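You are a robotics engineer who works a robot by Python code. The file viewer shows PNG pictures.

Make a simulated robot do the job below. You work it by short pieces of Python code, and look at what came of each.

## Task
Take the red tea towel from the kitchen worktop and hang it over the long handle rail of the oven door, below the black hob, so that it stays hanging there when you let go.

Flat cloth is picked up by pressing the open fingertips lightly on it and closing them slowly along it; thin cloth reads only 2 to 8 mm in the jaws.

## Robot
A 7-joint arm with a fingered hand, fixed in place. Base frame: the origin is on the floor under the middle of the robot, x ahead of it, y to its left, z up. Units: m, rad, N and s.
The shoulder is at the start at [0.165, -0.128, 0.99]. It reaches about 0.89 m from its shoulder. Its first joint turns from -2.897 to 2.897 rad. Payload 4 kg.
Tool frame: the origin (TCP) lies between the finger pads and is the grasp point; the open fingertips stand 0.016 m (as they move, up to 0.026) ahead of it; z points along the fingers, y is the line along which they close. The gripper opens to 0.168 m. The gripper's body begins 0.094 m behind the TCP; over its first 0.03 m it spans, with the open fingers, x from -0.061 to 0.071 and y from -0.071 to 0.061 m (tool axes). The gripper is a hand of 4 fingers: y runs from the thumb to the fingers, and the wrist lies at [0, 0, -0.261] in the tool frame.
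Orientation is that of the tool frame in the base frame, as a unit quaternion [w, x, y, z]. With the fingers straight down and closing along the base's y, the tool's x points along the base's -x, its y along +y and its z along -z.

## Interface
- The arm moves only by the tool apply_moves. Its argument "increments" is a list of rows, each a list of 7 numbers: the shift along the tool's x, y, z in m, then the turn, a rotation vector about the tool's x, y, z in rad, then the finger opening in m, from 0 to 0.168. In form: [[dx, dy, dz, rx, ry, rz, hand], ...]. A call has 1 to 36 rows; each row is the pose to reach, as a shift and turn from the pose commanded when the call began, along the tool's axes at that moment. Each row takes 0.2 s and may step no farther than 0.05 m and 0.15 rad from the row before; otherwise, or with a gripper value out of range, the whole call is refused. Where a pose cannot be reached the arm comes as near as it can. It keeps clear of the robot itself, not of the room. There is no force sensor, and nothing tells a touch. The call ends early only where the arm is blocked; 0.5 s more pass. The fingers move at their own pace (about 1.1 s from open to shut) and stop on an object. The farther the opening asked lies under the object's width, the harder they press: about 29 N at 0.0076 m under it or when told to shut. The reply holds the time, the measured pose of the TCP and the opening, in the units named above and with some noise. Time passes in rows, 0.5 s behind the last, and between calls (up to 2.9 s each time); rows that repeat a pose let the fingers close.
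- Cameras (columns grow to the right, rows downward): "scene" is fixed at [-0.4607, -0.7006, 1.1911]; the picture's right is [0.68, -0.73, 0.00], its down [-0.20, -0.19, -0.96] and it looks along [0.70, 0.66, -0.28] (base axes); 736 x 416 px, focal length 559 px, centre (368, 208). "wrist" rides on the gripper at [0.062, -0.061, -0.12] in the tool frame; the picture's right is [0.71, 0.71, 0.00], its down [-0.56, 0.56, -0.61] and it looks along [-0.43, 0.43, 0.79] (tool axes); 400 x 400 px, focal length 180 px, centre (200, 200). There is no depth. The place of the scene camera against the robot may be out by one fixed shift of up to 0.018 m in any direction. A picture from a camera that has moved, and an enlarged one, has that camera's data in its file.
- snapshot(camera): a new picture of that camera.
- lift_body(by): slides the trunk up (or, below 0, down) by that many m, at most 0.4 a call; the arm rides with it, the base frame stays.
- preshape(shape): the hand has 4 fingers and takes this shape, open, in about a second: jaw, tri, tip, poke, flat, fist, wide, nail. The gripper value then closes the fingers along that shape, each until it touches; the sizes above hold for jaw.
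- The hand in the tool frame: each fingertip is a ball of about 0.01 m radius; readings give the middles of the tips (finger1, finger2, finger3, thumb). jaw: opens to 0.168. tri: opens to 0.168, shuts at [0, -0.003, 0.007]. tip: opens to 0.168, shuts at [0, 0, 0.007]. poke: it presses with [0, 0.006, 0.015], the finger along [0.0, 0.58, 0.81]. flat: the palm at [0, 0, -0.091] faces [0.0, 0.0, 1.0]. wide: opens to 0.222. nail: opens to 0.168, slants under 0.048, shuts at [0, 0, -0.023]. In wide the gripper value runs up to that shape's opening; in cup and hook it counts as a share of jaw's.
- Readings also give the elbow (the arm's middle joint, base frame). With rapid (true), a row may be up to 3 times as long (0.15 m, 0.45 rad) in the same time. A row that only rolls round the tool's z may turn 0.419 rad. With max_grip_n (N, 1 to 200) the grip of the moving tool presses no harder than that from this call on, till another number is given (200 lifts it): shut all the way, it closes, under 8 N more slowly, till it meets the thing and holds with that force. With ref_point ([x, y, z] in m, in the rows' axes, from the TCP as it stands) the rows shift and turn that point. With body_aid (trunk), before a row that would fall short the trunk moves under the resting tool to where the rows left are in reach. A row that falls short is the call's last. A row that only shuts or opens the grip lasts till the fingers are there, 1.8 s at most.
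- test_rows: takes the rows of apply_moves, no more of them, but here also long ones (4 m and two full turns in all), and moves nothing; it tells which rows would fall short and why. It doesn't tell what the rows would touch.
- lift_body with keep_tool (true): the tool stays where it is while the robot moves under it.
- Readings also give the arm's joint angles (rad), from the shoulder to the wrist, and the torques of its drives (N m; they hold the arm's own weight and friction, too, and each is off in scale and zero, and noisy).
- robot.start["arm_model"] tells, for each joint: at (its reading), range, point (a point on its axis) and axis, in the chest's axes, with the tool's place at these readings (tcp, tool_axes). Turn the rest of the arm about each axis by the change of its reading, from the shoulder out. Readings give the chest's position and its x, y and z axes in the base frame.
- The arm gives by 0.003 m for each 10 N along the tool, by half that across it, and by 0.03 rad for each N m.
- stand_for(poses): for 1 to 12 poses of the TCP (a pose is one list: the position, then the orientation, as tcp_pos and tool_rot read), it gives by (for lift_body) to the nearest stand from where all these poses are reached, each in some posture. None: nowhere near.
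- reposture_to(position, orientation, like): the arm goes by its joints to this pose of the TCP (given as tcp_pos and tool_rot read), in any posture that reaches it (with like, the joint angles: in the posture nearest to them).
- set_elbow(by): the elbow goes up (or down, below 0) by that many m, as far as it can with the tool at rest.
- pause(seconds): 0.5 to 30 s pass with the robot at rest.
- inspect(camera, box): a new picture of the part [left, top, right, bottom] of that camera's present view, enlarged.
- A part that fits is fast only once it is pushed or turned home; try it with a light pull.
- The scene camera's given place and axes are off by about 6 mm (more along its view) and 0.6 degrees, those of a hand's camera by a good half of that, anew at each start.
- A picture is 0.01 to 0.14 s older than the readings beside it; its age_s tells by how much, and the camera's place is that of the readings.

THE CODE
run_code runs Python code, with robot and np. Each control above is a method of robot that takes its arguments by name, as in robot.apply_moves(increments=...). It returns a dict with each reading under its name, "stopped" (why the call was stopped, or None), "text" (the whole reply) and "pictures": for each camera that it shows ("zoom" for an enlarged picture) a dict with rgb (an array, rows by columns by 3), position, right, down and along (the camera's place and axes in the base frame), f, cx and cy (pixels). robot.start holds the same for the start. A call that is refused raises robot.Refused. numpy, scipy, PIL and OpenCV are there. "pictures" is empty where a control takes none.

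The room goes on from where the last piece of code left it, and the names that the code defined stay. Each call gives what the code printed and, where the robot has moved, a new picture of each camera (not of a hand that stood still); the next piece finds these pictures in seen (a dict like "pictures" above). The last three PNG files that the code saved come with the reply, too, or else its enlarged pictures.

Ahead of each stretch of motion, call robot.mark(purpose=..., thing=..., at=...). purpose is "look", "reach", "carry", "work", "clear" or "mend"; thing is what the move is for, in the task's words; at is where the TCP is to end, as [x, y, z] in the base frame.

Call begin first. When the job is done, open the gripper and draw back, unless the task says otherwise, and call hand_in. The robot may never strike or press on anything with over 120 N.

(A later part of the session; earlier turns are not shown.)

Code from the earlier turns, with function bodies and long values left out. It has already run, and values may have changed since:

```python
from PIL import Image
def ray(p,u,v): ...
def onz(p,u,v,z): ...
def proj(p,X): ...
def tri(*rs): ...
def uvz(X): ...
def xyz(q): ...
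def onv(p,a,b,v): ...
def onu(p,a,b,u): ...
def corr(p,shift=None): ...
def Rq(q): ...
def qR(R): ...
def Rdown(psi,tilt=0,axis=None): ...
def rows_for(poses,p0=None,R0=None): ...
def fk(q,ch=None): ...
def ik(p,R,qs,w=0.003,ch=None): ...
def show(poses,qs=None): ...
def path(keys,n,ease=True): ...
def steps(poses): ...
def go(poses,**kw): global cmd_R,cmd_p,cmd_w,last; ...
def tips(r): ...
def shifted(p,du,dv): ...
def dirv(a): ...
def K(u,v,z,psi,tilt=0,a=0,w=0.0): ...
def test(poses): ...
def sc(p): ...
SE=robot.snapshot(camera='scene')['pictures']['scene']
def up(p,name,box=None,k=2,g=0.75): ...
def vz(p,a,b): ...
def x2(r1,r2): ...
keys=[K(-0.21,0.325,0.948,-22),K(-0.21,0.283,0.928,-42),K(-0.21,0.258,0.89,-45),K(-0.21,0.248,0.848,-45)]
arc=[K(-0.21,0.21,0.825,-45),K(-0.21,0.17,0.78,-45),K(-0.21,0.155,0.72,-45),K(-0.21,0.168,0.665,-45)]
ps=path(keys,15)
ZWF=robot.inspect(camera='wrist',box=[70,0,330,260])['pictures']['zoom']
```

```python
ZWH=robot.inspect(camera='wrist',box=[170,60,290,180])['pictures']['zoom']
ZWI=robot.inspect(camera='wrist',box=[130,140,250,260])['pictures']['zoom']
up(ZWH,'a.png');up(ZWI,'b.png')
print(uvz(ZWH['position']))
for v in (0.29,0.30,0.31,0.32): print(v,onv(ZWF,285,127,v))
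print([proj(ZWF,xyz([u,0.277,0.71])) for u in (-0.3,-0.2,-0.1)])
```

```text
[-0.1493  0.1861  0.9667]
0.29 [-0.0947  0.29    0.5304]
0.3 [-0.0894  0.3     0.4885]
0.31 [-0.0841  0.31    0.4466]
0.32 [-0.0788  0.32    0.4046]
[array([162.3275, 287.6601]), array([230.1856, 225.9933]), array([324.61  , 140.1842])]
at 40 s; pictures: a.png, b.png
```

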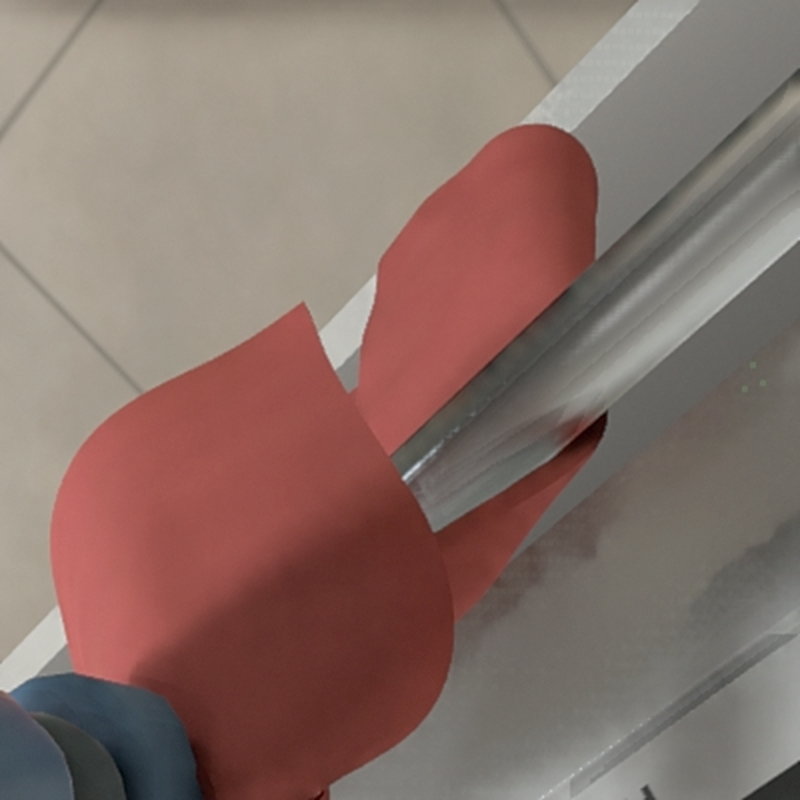

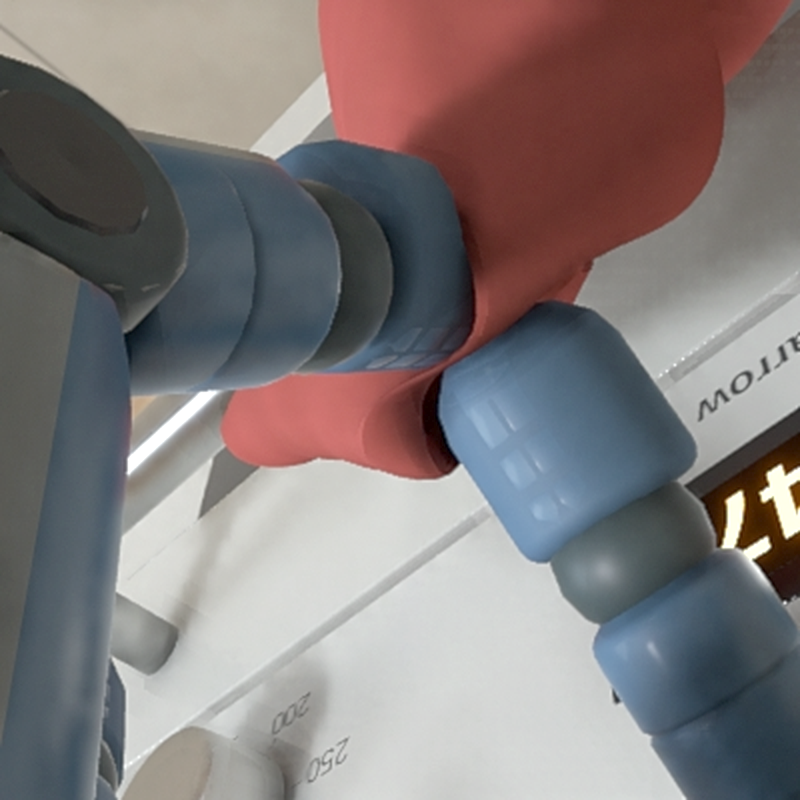

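```python
arc=[K(-0.21,0.208,0.826,-45),K(-0.21,0.168,0.78,-45),K(-0.21,0.154,0.72,-45),K(-0.21,0.166,0.668,-45)]
ps=path(arc,12);print(steps(ps),test(ps))
robot.mark(purpose='carry',thing='red tea towel',at=list(map(float,arc[-1][0])))
go(ps)
ZF=robot.inspect(camera='scene',box=[290,276,520,416])['pictures']['zoom']
ZWF=robot.inspect(camera='wrist',box=[110,70,350,310])['pictures']['zoom']
up(ZF,'a.png');up(ZWF,'b.png')
```

```text
(np.float64(0.025557041577575778), 0.0) every row is in reach
time: 45.2
tcp_pos: [-0.031, -0.2667, 0.6663]
tool_rot: [-0.002, 0.923, 0.384, -0.002]
width: 0.0249
shape: tip
fingertips: [[0.0975, 0.0003, 0.0047], [-0.0001, 0.0038, -0.0029], [-0.0963, 0.0002, 0.0045], [-0.0004, -0.013, 0.0016]]
joint angles: [0.993, 1.534, 0.747, 2.461, 0.003, -0.066, -1.742]
joint torques: [-0.59, 0.13, -10.32, -0.17, -0.01, -0.04, 0.02]
elbow: [-0.0156, -0.2571, 1.2155]
joints allow a turn about the tool's z of: [4.712, -1.222]
trunk travel left (down, up): [-0.553, 0.037]
chest position: [0.0002, -0.0004, 1.0481]
chest axes: [[1.0, 0.0, 0.0], [0.0, 1.0, 0.0002], [0.0, -0.0002, 1.0]]
tcp uvz [-0.2105  0.1667  0.6663] cmd [-0.21   0.166  0.668] stopped None
at 45 s; pictures: scene, wrist, a.png, b.png
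```

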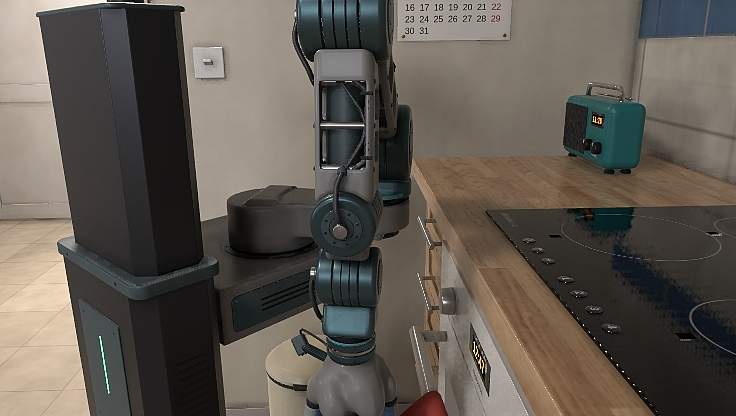

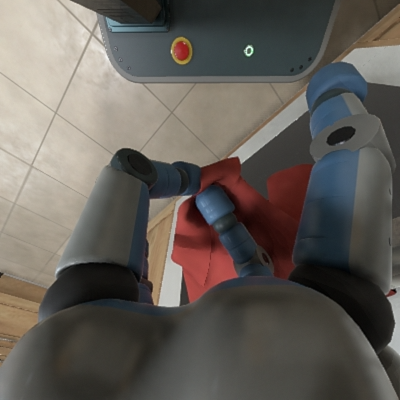

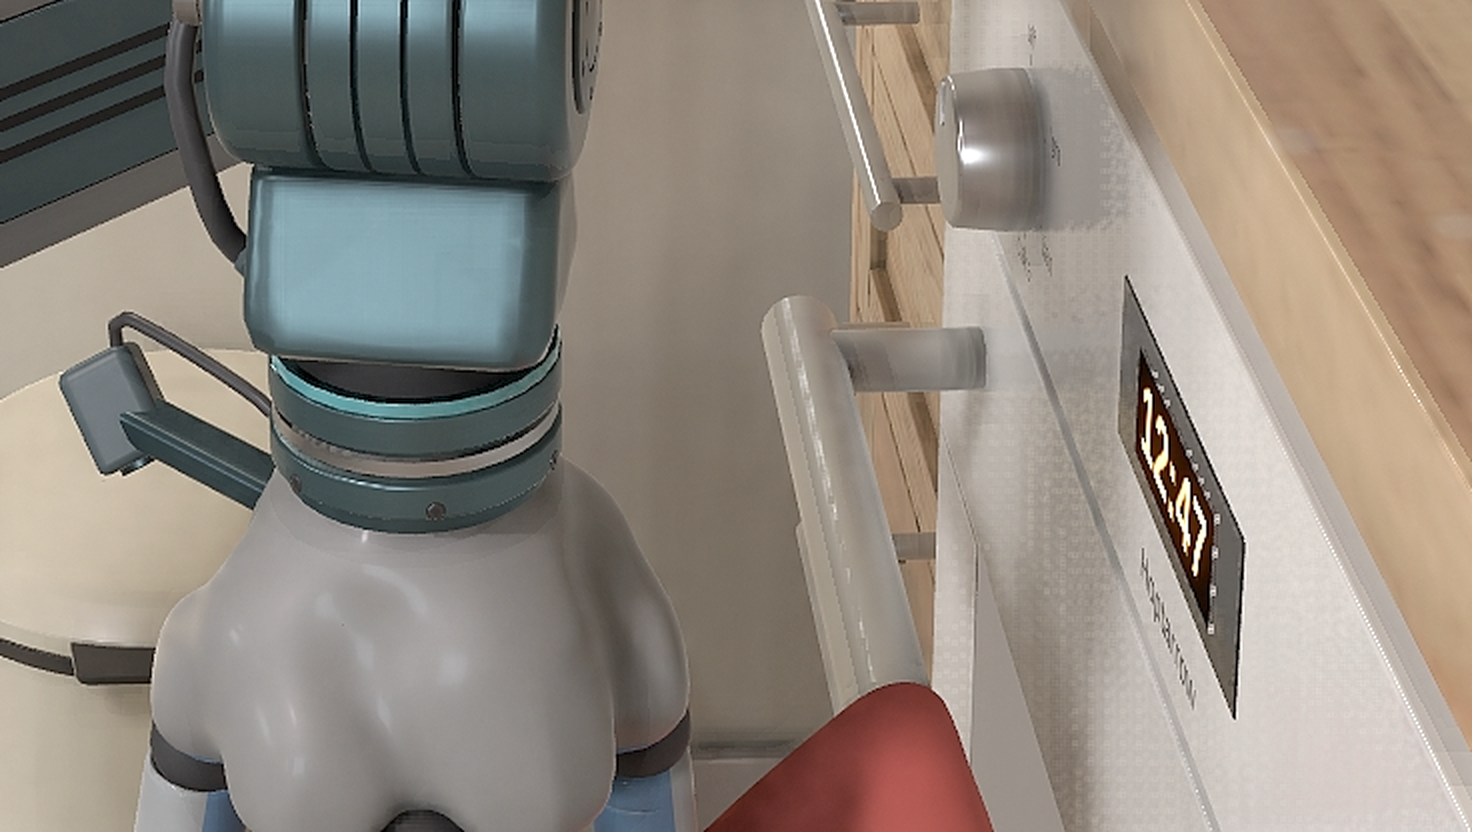

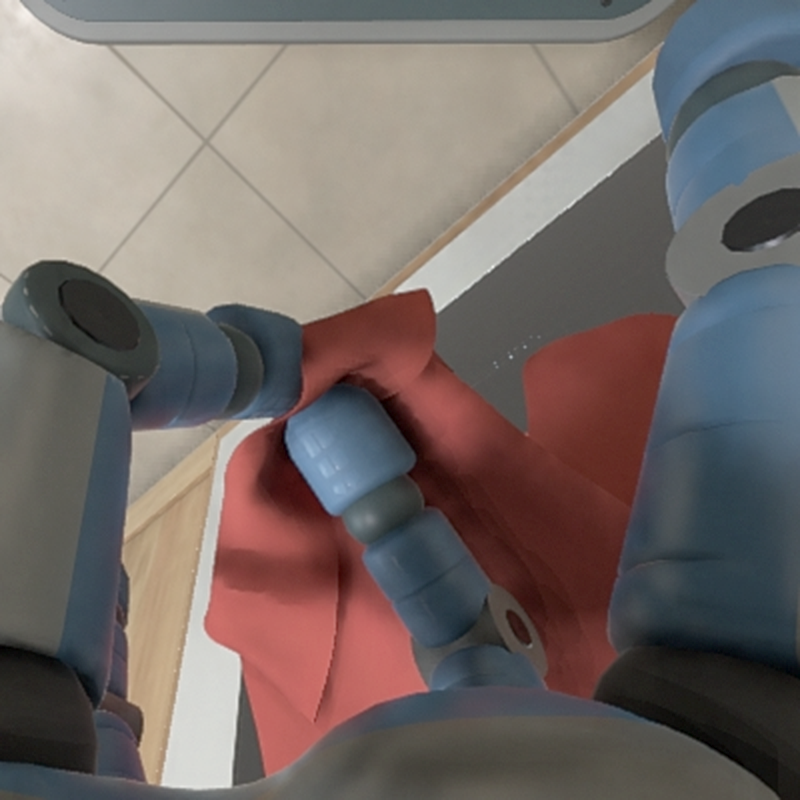

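```python
for q in [(265,180),(320,158)]: print([onv(ZWF,*q,v) for v in (0.285,0.30,0.315)])
ps=[K(-0.21,0.166,0.668,-45,w=0.02),K(-0.21,0.165,0.668,-45,w=0.04),K(-0.21,0.163,0.669,-45,w=0.06),K(-0.211,0.16,0.674,-45,w=0.07)]
for s,z in zip((0.1,0.3,0.5,0.7,0.85,0.95,1.0),(0.69,0.72,0.76,0.80,0.835,0.86,0.87)):
    ps.append(K(-0.211-0.01*s,0.16-0.005*s,z,-45,w=0.07+0.05*s))
print(steps(ps),test(ps))
```

```text
[array([-0.1745,  0.285 ,  0.5408]), array([-0.1767,  0.3   ,  0.5204]), array([-0.1789,  0.315 ,  0.4999])]
[array([-0.1286,  0.285 ,  0.5596]), array([-0.127 ,  0.3   ,  0.5408]), array([-0.1254,  0.315 ,  0.5219])]
(np.float64(0.0400624512480203), 0.0) every row is in reach
at 48 s; pictures: scene, wrist
```

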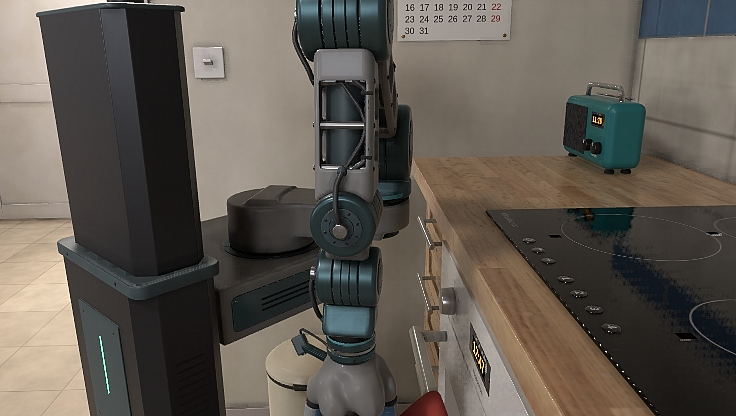

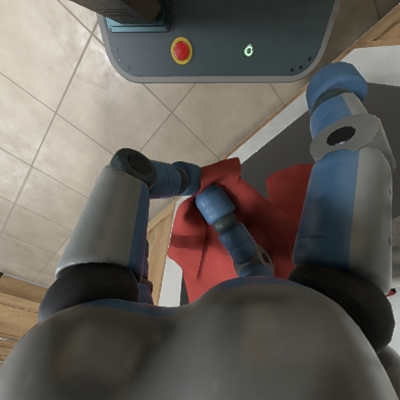

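```python
robot.mark(purpose='clear',thing='red tea towel',at=list(map(float,ps[-1][0])))
go(ps)
ZF=robot.inspect(camera='scene',box=[330,276,560,416])['pictures']['zoom']
ZWF=robot.inspect(camera='wrist',box=[110,70,350,310])['pictures']['zoom']
up(ZF,'a.png');up(ZWF,'b.png')
```

```text
time: 50.8
tcp_pos: [-0.0472, -0.2659, 0.8711]
tool_rot: [-0.002, 0.924, 0.383, -0.002]
width: 0.1208
shape: tip
fingertips: [[0.1241, 0.0009, -0.0124], [0.0001, 0.0694, 0.0069], [-0.1238, 0.0001, -0.0134], [0.0002, -0.0693, 0.0071]]
joint angles: [0.742, 1.803, 0.04, 2.311, 0.003, 0.791, -1.763]
joint torques: [0.33, -0.42, -6.86, -5.66, 0.08, 0.1, 0.03]
elbow: [0.1441, -0.1387, 1.3054]
joints allow a turn about the tool's z of: [4.712, -1.222]
trunk travel left (down, up): [-0.532, 0.058]
chest position: [-0.0003, -0.0009, 1.0463]
chest axes: [[1.0, 0.0, 0.0], [0.0, 1.0, 0.0], [0.0, 0.0, 1.0]]
tcp uvz [-0.2214  0.1546  0.8711] cmd [-0.221  0.155  0.87 ] stopped None
at 51 s; pictures: scene, wrist, a.png, b.png
```

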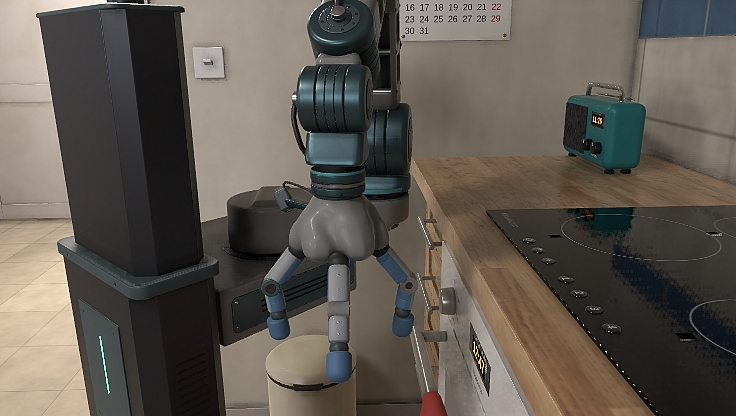

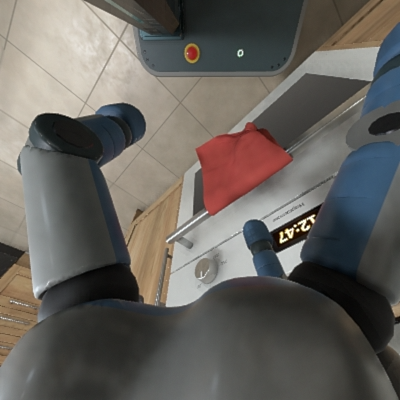

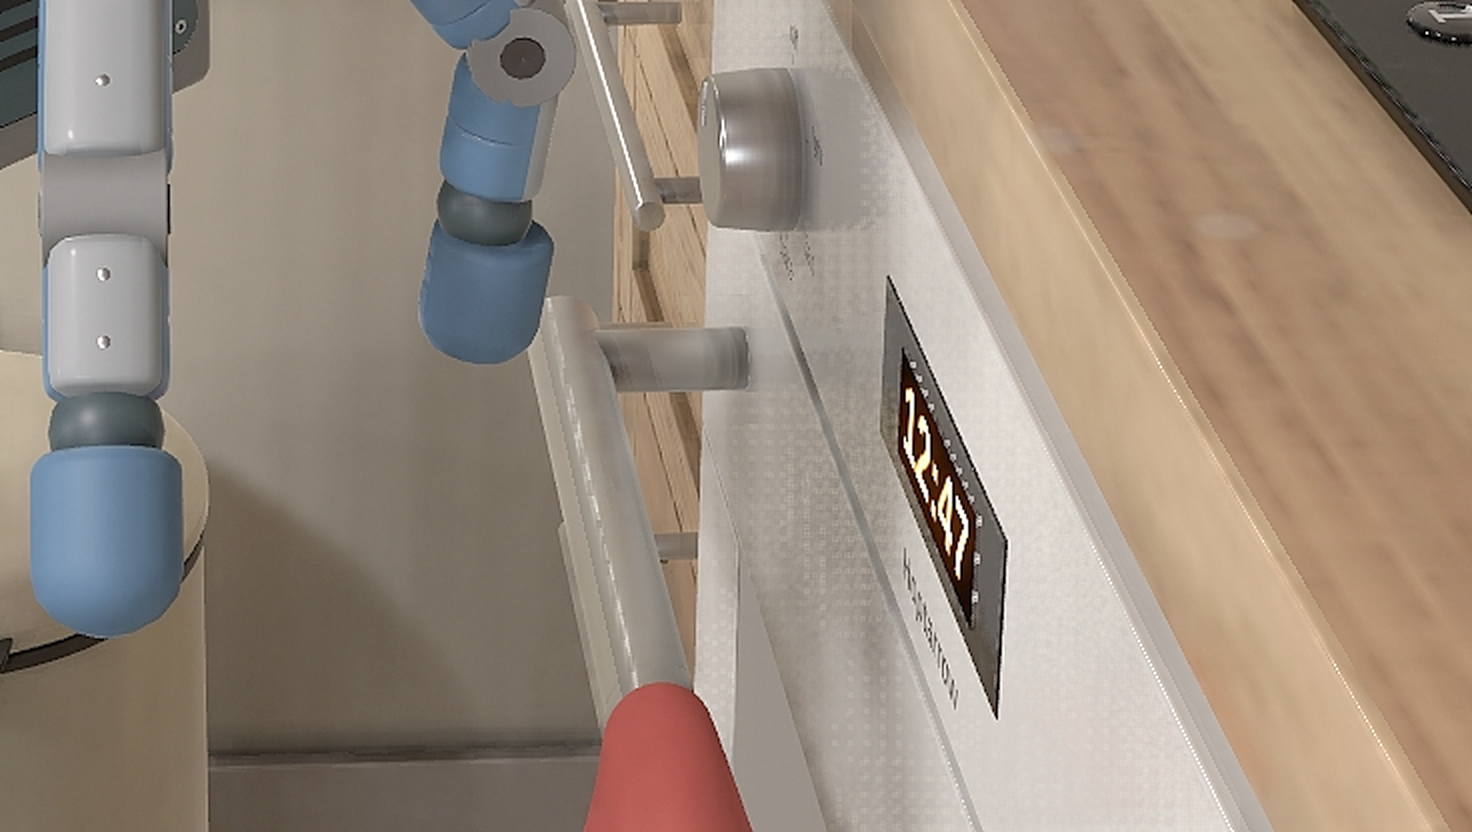

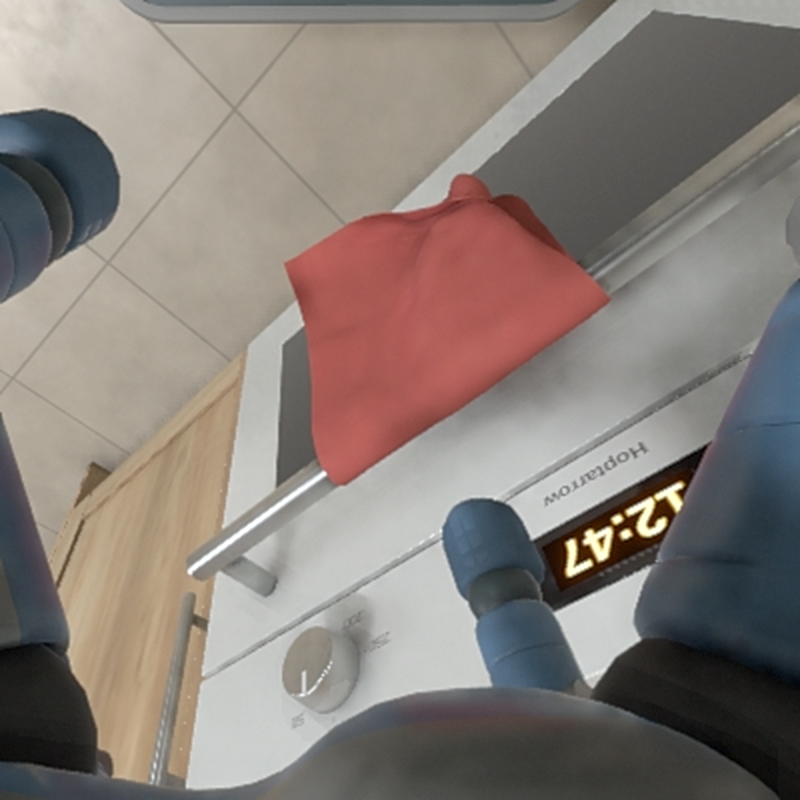

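```python
a=robot.inspect(camera='wrist',box=[175,105,305,235])['pictures']['zoom']
robot.pause(seconds=4)
b=robot.inspect(camera='wrist',box=[175,105,305,235])['pictures']['zoom']
def mask(p):
    g=p['rgb'].astype(int); return (g[...,0]>1.5*g[...,1])&(g[...,0]>70)
ma,mb=mask(a),mask(b); print(ma.sum(),mb.sum(),(ma^mb).sum(),np.argwhere(ma).mean(0),np.argwhere(mb).mean(0))
for q in [(143,131),(183,108),(230,99)]: print([onv(ZWF,*q,v) for v in (0.255,0.27)])
print(onv(ZWF,170,240,0.277),onv(ZWF,303,148,0.277))
h=robot.inspect(camera='scene',box=[400,180,736,370])['pictures']['zoom']
up(b,'a.png');up(h,'b.png',k=1)
```

```text
45930 45707 483 [188.0666 196.5168] [188.8041 196.8783]
[array([-0.3427,  0.255 ,  0.382 ]), array([-0.3598,  0.27  ,  0.3252])]
[array([-0.2401,  0.255 ,  0.4596]), array([-0.2476,  0.27  ,  0.4101])]
[array([-0.1701,  0.255 ,  0.5769]), array([-0.1711,  0.27  ,  0.5383])]
[-0.3103  0.277   0.7303] [-0.1448  0.277   0.7342]
at 56 s; pictures: scene, wrist, a.png, b.png
```

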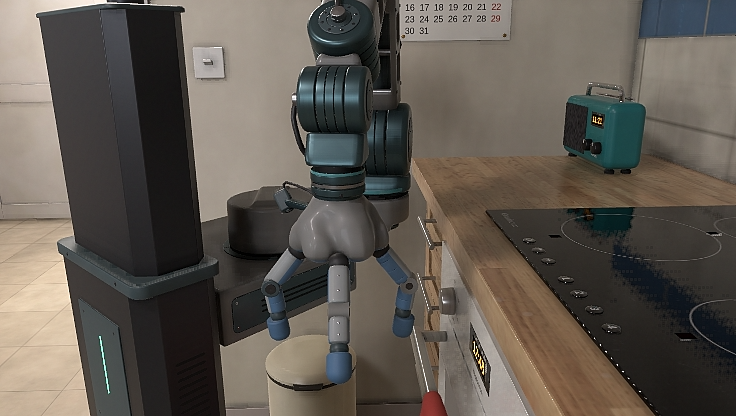

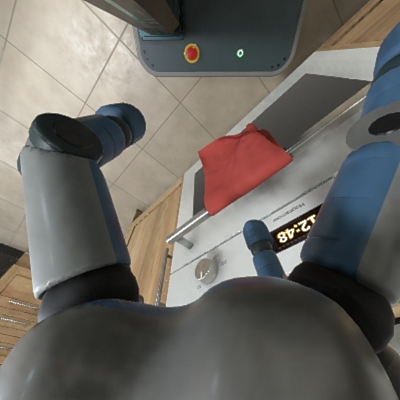

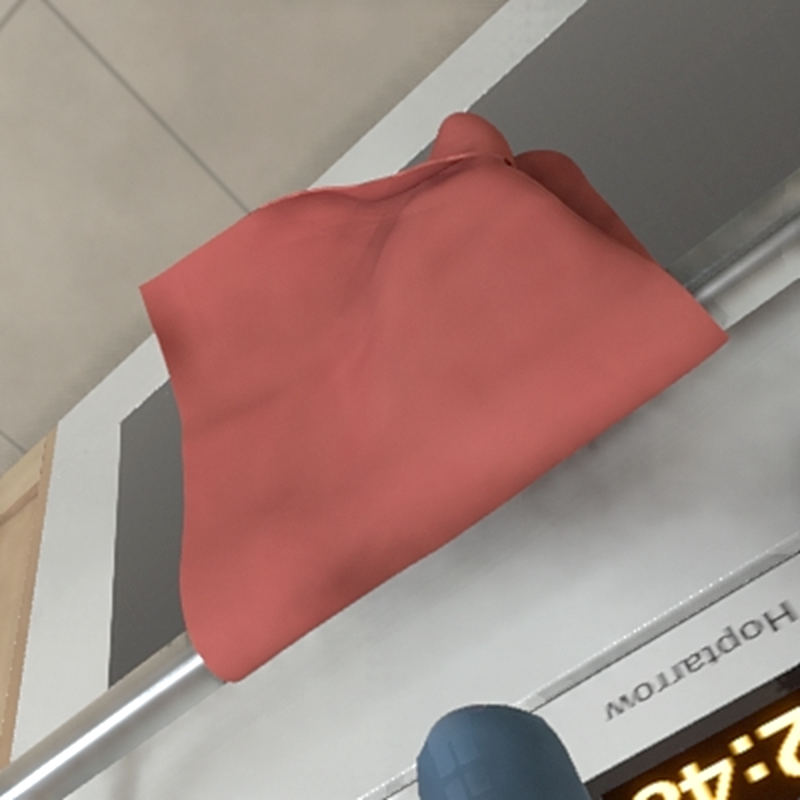

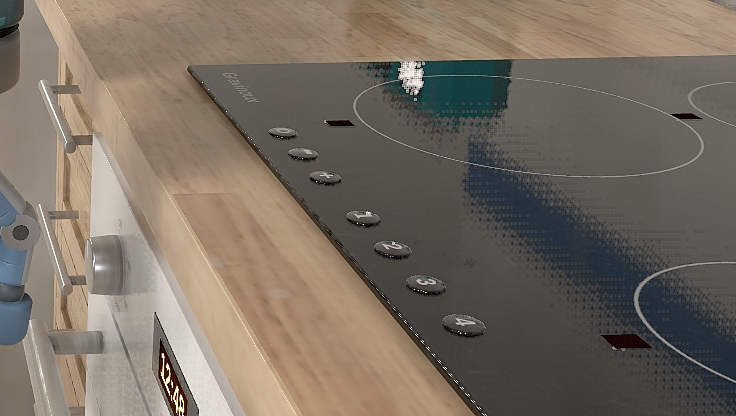

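```python
c=robot.inspect(camera='wrist',box=[175,105,305,235])['pictures']['zoom']
mc=mask(c); print(mc.sum(),(mb^mc).sum(),np.argwhere(mc).mean(0))
o=np.zeros((400,400,3),np.uint8);o[...,0]=ma*255;o[...,1]=mb*255;o[...,2]=mc*255
Image.fromarray(o).resize((800,800)).save('a.png')
```

```text
46005 358 [188.3553 197.5507]
at 56 s; pictures: a.png
```

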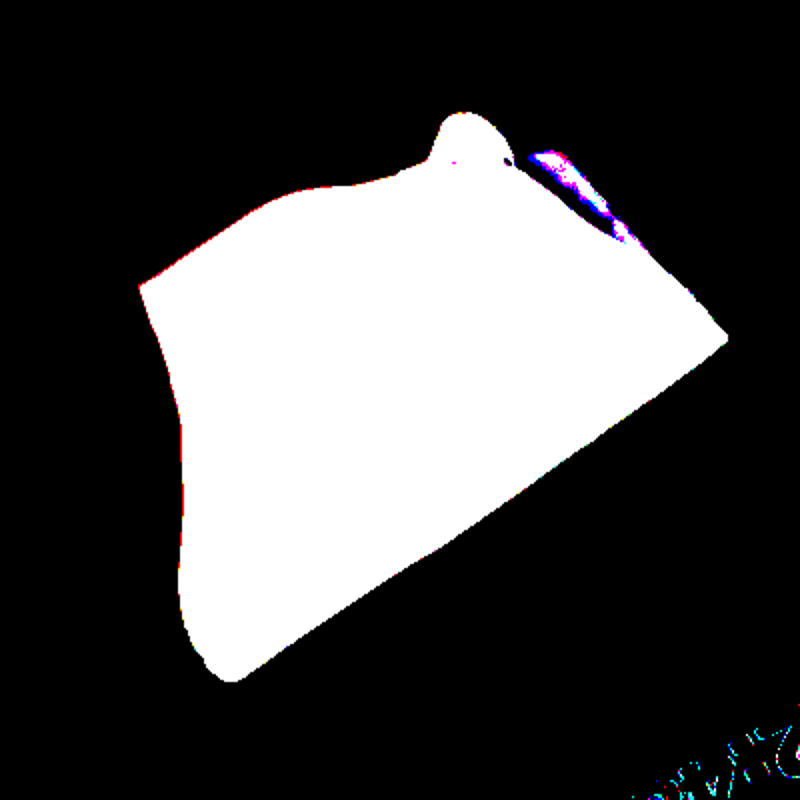

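Request:
hand_in()

```text
Handed in.
```

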